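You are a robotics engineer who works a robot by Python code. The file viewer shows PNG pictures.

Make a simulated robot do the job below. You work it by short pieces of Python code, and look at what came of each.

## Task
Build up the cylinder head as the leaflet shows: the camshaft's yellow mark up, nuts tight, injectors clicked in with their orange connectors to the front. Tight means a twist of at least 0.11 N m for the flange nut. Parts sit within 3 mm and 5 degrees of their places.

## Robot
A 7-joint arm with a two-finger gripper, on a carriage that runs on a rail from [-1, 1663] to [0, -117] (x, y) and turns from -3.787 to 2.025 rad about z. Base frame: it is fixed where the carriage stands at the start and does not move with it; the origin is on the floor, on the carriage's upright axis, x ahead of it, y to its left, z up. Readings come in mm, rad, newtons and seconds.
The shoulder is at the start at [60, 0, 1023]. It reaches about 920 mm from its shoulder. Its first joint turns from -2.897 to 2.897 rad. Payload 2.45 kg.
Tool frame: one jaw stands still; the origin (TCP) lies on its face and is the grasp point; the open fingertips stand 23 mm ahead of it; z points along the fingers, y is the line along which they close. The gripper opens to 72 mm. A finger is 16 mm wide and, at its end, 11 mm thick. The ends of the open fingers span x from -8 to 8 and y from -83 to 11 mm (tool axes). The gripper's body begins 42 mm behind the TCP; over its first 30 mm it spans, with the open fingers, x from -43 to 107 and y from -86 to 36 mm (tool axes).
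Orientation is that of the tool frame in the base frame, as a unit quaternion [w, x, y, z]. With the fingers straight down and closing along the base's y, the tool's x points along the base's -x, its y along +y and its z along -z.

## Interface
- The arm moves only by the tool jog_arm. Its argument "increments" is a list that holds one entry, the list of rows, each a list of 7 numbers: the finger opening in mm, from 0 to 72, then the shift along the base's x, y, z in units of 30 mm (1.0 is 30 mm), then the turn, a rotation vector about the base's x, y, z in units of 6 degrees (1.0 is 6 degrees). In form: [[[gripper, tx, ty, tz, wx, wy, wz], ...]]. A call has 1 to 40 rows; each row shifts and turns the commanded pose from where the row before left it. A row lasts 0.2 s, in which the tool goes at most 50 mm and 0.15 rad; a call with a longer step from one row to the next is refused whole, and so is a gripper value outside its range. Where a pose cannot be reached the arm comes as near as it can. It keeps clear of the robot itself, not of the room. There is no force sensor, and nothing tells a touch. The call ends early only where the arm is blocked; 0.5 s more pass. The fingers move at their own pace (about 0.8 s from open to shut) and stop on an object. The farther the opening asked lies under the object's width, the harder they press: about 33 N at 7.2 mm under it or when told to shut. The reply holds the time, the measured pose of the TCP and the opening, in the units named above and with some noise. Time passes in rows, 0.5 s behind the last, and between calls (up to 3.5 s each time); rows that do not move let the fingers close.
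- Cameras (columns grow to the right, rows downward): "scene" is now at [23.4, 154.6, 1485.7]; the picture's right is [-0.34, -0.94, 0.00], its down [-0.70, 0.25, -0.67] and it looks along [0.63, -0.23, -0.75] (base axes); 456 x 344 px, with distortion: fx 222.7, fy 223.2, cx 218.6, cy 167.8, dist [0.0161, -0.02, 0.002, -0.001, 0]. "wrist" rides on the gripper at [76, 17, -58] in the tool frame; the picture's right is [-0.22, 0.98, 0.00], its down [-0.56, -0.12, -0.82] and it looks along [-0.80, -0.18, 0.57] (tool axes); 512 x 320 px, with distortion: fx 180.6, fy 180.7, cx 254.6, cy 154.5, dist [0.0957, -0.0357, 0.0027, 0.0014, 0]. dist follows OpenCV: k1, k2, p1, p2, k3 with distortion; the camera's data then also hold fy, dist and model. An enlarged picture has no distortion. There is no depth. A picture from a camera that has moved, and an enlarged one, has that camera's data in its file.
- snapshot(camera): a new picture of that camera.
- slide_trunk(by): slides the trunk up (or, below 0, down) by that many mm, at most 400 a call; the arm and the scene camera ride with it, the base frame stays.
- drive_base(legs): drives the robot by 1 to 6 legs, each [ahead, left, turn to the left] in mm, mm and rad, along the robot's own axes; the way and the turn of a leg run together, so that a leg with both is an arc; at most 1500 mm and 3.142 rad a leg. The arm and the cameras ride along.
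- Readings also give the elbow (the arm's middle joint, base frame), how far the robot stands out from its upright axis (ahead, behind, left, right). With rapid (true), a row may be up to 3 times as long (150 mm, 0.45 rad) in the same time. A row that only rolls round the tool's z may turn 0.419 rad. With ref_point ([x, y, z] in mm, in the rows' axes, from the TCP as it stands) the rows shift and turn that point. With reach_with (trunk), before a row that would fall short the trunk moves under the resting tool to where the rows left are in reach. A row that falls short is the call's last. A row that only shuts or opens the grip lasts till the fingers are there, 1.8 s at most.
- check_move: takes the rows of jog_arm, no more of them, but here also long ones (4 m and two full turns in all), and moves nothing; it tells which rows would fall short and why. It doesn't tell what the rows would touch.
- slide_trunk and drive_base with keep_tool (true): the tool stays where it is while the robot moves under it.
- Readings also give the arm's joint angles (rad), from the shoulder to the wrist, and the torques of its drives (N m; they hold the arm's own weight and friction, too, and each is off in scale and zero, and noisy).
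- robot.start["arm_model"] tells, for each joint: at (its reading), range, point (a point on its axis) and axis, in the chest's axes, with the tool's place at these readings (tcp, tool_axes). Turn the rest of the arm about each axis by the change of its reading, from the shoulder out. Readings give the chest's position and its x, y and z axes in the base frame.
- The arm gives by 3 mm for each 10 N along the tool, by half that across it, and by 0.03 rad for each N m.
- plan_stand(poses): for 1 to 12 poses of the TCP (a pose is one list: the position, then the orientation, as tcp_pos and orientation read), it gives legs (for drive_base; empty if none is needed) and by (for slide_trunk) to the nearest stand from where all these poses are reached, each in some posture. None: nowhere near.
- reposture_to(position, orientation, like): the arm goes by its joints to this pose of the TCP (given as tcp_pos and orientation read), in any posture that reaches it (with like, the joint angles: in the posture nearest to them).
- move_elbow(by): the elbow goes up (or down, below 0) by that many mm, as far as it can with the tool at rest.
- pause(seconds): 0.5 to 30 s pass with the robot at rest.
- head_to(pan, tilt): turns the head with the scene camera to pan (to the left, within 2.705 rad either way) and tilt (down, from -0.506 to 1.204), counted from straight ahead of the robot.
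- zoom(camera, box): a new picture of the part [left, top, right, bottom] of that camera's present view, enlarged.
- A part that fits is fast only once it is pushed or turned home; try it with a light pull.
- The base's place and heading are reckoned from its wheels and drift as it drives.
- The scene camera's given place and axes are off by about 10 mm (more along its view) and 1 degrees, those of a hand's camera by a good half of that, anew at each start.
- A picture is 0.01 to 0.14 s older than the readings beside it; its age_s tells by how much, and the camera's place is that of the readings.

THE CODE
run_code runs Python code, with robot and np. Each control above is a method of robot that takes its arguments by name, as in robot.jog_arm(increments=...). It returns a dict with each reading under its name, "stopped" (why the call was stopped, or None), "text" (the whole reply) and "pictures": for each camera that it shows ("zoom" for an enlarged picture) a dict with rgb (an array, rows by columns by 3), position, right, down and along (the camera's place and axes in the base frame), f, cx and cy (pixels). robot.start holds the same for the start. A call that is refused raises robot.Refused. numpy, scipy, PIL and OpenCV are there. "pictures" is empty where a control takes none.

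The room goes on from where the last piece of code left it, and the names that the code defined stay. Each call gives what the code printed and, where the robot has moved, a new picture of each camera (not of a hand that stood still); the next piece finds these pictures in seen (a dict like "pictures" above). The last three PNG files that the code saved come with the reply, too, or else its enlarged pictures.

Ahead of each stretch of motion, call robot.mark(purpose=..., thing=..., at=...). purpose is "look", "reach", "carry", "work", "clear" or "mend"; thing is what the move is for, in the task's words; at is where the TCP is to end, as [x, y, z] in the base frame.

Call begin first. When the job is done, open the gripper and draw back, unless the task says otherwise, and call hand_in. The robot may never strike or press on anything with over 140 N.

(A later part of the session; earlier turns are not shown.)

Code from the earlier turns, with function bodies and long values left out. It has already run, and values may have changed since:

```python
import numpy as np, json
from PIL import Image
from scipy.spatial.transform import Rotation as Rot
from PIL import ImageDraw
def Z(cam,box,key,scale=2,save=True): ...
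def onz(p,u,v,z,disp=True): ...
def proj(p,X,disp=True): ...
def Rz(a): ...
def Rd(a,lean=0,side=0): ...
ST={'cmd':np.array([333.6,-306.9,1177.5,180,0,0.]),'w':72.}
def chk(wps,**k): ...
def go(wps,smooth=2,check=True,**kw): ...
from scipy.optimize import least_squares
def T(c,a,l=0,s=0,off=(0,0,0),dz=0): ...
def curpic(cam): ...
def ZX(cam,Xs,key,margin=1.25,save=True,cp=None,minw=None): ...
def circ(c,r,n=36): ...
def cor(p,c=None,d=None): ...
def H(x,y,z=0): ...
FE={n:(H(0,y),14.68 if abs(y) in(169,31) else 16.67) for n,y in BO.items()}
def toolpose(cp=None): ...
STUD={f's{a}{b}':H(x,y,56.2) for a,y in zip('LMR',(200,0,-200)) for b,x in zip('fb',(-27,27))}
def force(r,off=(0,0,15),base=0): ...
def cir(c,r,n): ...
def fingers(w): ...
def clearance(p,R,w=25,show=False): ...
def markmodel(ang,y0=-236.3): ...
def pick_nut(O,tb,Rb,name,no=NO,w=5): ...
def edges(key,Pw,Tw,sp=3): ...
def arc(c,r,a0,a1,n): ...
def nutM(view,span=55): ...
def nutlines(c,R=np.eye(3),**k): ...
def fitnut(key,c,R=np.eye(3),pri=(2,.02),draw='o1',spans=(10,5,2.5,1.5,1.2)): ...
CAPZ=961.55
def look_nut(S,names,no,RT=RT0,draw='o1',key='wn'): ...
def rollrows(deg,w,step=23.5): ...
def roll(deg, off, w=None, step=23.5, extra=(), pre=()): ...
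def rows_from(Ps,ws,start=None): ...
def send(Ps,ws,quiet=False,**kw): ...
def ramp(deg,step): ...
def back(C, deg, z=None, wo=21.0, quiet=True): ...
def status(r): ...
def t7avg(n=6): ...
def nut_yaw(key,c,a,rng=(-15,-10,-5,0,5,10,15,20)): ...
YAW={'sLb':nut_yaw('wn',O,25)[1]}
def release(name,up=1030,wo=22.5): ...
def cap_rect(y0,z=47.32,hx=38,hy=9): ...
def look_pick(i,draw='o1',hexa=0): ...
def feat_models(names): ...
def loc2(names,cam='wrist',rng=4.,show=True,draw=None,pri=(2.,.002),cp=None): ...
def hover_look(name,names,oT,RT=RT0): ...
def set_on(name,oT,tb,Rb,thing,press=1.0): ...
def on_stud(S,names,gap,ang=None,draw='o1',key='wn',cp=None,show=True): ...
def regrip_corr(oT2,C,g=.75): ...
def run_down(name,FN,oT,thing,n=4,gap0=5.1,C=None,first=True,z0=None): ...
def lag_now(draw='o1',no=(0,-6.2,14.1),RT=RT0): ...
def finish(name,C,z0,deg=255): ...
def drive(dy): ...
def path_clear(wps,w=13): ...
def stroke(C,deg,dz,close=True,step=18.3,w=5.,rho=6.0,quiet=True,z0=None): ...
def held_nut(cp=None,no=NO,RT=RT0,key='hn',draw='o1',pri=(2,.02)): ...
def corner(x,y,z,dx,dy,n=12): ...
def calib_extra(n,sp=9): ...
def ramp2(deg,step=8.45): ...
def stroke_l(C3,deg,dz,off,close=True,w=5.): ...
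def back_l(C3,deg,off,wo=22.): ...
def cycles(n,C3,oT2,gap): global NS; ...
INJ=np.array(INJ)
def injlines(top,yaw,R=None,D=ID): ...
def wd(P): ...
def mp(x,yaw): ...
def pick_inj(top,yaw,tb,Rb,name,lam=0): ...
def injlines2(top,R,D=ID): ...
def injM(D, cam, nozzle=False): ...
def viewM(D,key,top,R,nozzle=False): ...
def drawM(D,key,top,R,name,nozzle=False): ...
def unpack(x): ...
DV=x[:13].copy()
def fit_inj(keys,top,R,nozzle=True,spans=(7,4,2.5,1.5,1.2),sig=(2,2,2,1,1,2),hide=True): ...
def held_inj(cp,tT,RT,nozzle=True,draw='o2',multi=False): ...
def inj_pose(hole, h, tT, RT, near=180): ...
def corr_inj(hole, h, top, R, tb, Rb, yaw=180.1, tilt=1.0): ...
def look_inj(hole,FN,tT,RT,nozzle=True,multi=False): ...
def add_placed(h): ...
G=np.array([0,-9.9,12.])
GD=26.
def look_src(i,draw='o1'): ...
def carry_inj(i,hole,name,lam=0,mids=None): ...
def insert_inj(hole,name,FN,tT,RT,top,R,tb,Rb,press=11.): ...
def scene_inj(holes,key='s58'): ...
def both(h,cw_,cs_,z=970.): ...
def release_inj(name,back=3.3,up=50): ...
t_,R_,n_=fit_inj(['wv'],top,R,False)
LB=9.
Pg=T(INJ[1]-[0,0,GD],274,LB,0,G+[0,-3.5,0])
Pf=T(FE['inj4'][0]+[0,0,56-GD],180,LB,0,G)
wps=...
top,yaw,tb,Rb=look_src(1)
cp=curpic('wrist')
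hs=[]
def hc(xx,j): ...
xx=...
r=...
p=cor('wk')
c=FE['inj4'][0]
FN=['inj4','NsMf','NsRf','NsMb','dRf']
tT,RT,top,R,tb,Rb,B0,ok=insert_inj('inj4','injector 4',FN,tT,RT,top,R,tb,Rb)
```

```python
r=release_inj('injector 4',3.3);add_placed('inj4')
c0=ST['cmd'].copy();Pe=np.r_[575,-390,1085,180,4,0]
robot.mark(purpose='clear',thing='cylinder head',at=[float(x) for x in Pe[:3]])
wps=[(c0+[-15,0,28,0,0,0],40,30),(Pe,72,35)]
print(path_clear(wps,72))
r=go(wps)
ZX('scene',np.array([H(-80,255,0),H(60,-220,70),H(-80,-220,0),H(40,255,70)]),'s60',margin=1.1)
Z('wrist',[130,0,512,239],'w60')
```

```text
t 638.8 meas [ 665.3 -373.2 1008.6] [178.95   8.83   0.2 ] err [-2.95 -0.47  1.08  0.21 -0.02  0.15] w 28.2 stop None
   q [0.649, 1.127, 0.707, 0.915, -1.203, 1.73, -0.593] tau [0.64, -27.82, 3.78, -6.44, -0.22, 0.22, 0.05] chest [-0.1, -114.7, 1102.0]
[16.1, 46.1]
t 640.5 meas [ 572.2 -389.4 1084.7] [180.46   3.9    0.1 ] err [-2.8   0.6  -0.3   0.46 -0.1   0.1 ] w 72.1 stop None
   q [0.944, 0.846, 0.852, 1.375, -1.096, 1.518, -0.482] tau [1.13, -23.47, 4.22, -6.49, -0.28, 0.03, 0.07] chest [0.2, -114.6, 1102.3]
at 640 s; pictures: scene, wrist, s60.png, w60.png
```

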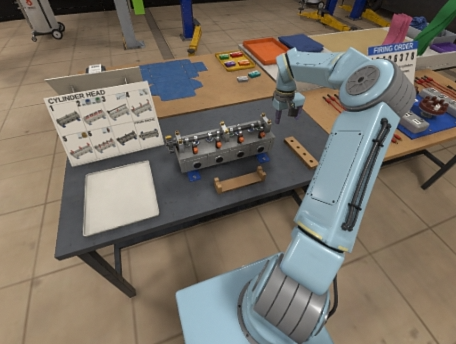

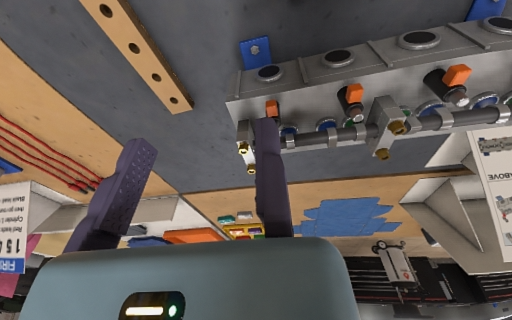

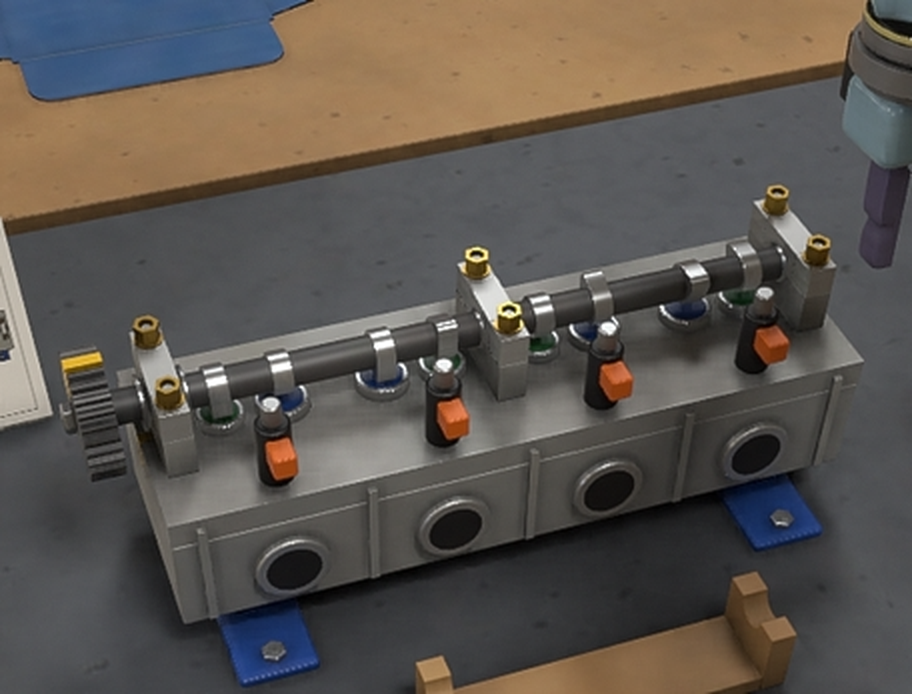

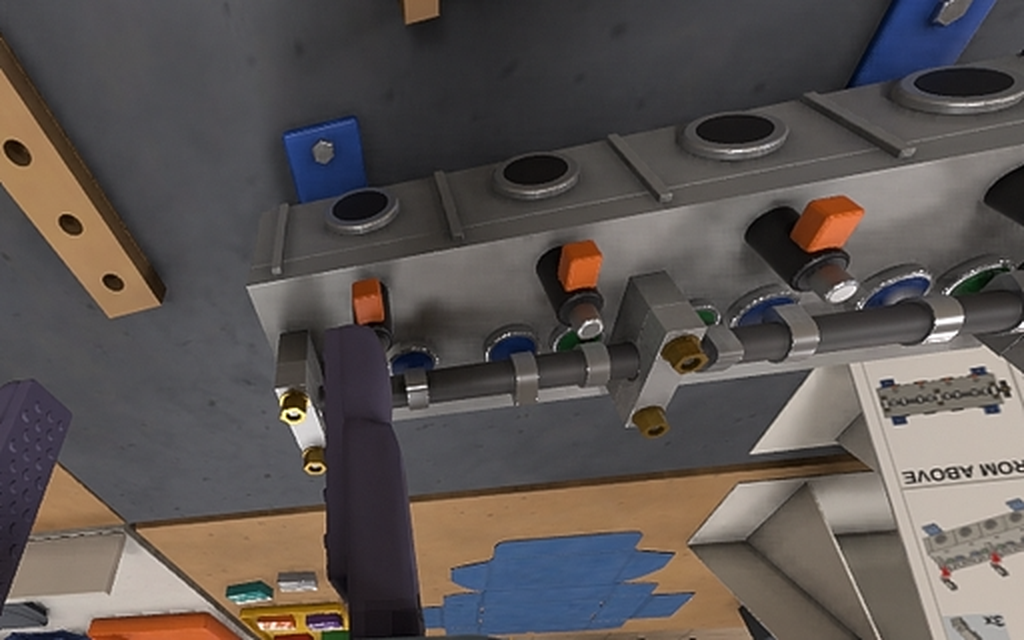

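```python
cs_=loc2(['NsMf','NsMb','NsLf','NsLb','NsRf','NsRb'],cam='scene',pri=(3.,.002))
scene_inj(['inj1','inj2','inj3','inj4'],'s61')
ZX('scene',np.array([H(-40,255,0),H(40,190,70),H(-40,190,0),H(40,255,70)]),'s62',cp=cs_,save=False)
for n in STUD:
    c=np.r_[STUD[n][:2],CAPZ+11.95];O,R,k,e=fitnut('LN'+n,c,Rz(np.radians(YAW[n])),pri=(.3,.05),draw=None,spans=(2,1.5,1.2));print(n,O-c,round((np.degrees(np.arctan2(R[1,0],R[0,0]))-YAW[n]+30)%60-30,1),e)
Z('scene',[112,108,165,148],'s63')
```

```text
loc2 [ 0.6  -0.15 -0.01] [-0.03  0.01 -0.01] {'NsMf': (43, 60), 'NsMb': (54, 60), 'NsLf': (47, 60), 'NsLb': (50, 60), 'NsRf': (42, 60), 'NsRb': (44, 60)}
inj1 connector offset (y,z) [0.27 1.06] 808
inj2 connector offset (y,z) [0.69 1.02] 782
inj3 connector offset (y,z) [0.96 1.51] 767
inj4 connector offset (y,z) [0.84 1.47] 763
sLf [0.08 0.09 0.05] -0.1 0.04
sLb [ 0.07 -0.14  0.09] -0.4 0.06
sMf [-0.02 -0.15  0.  ] -0.1 0.33
sMb [-0.02 -0.1  -0.01] -0.1 0.05
sRf [ 0.02 -0.05  0.05] 1.4 0.27
sRb [0.19 0.01 0.2 ] -0.3 0.25
at 640 s; pictures: s63.png
```

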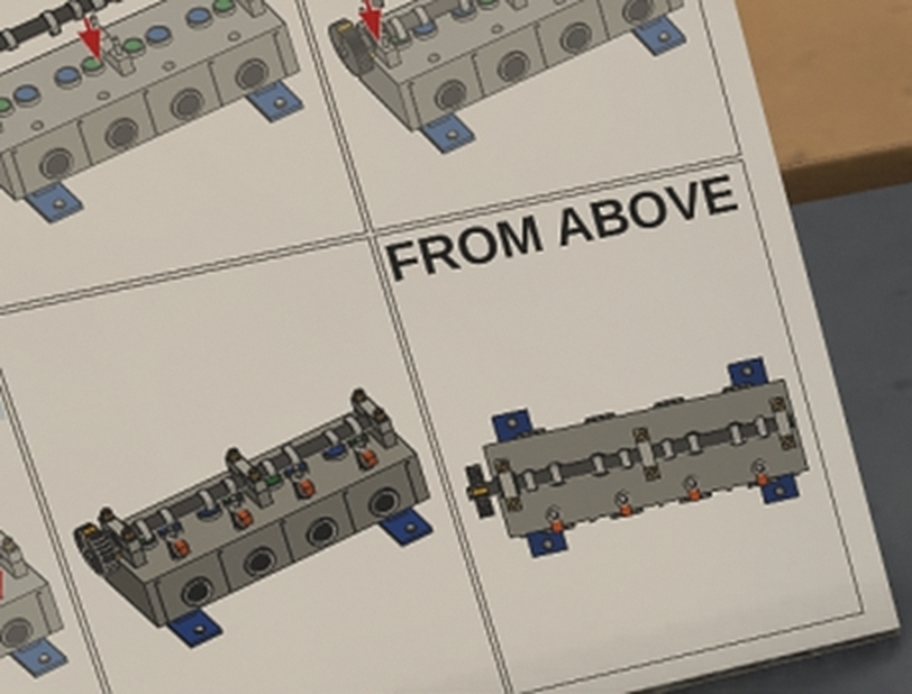

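```python
p=cor('s62');u=proj(p,[720.45,6,975])[0];ims=[]
for ang in (-5,0,5):
    I=Image.fromarray(p['rgb']).resize((912*3,p['rgb'].shape[0]*6),Image.BICUBIC);d=ImageDraw.Draw(I)
    for L in markmodel(ang)[:2]: d.line([tuple(x) for x in (proj(p,L[1:3])+.5)*3-.5],fill='cyan',width=2)
    c=(u+.5)*3;I=I.crop((int(c[0]-170),int(c[1]-220),int(c[0]+170),int(c[1]+260)));ImageDraw.Draw(I).text((5,5),str(ang),fill='white');ims.append(np.array(I))
Image.fromarray(np.concatenate(ims,1)).save('o1.png')
```

```text
at 640 s; pictures: o1.png
```

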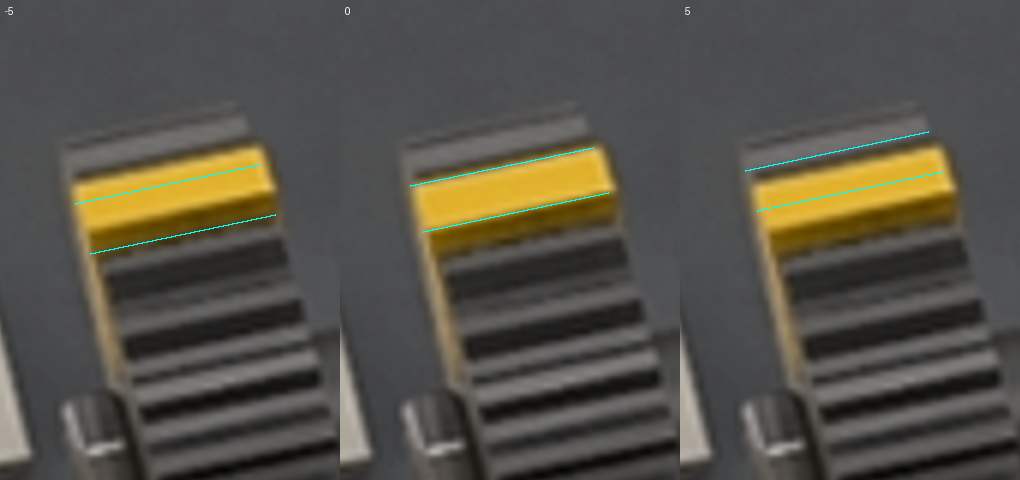

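Request:
hand_in()

```text
Handed in.
```

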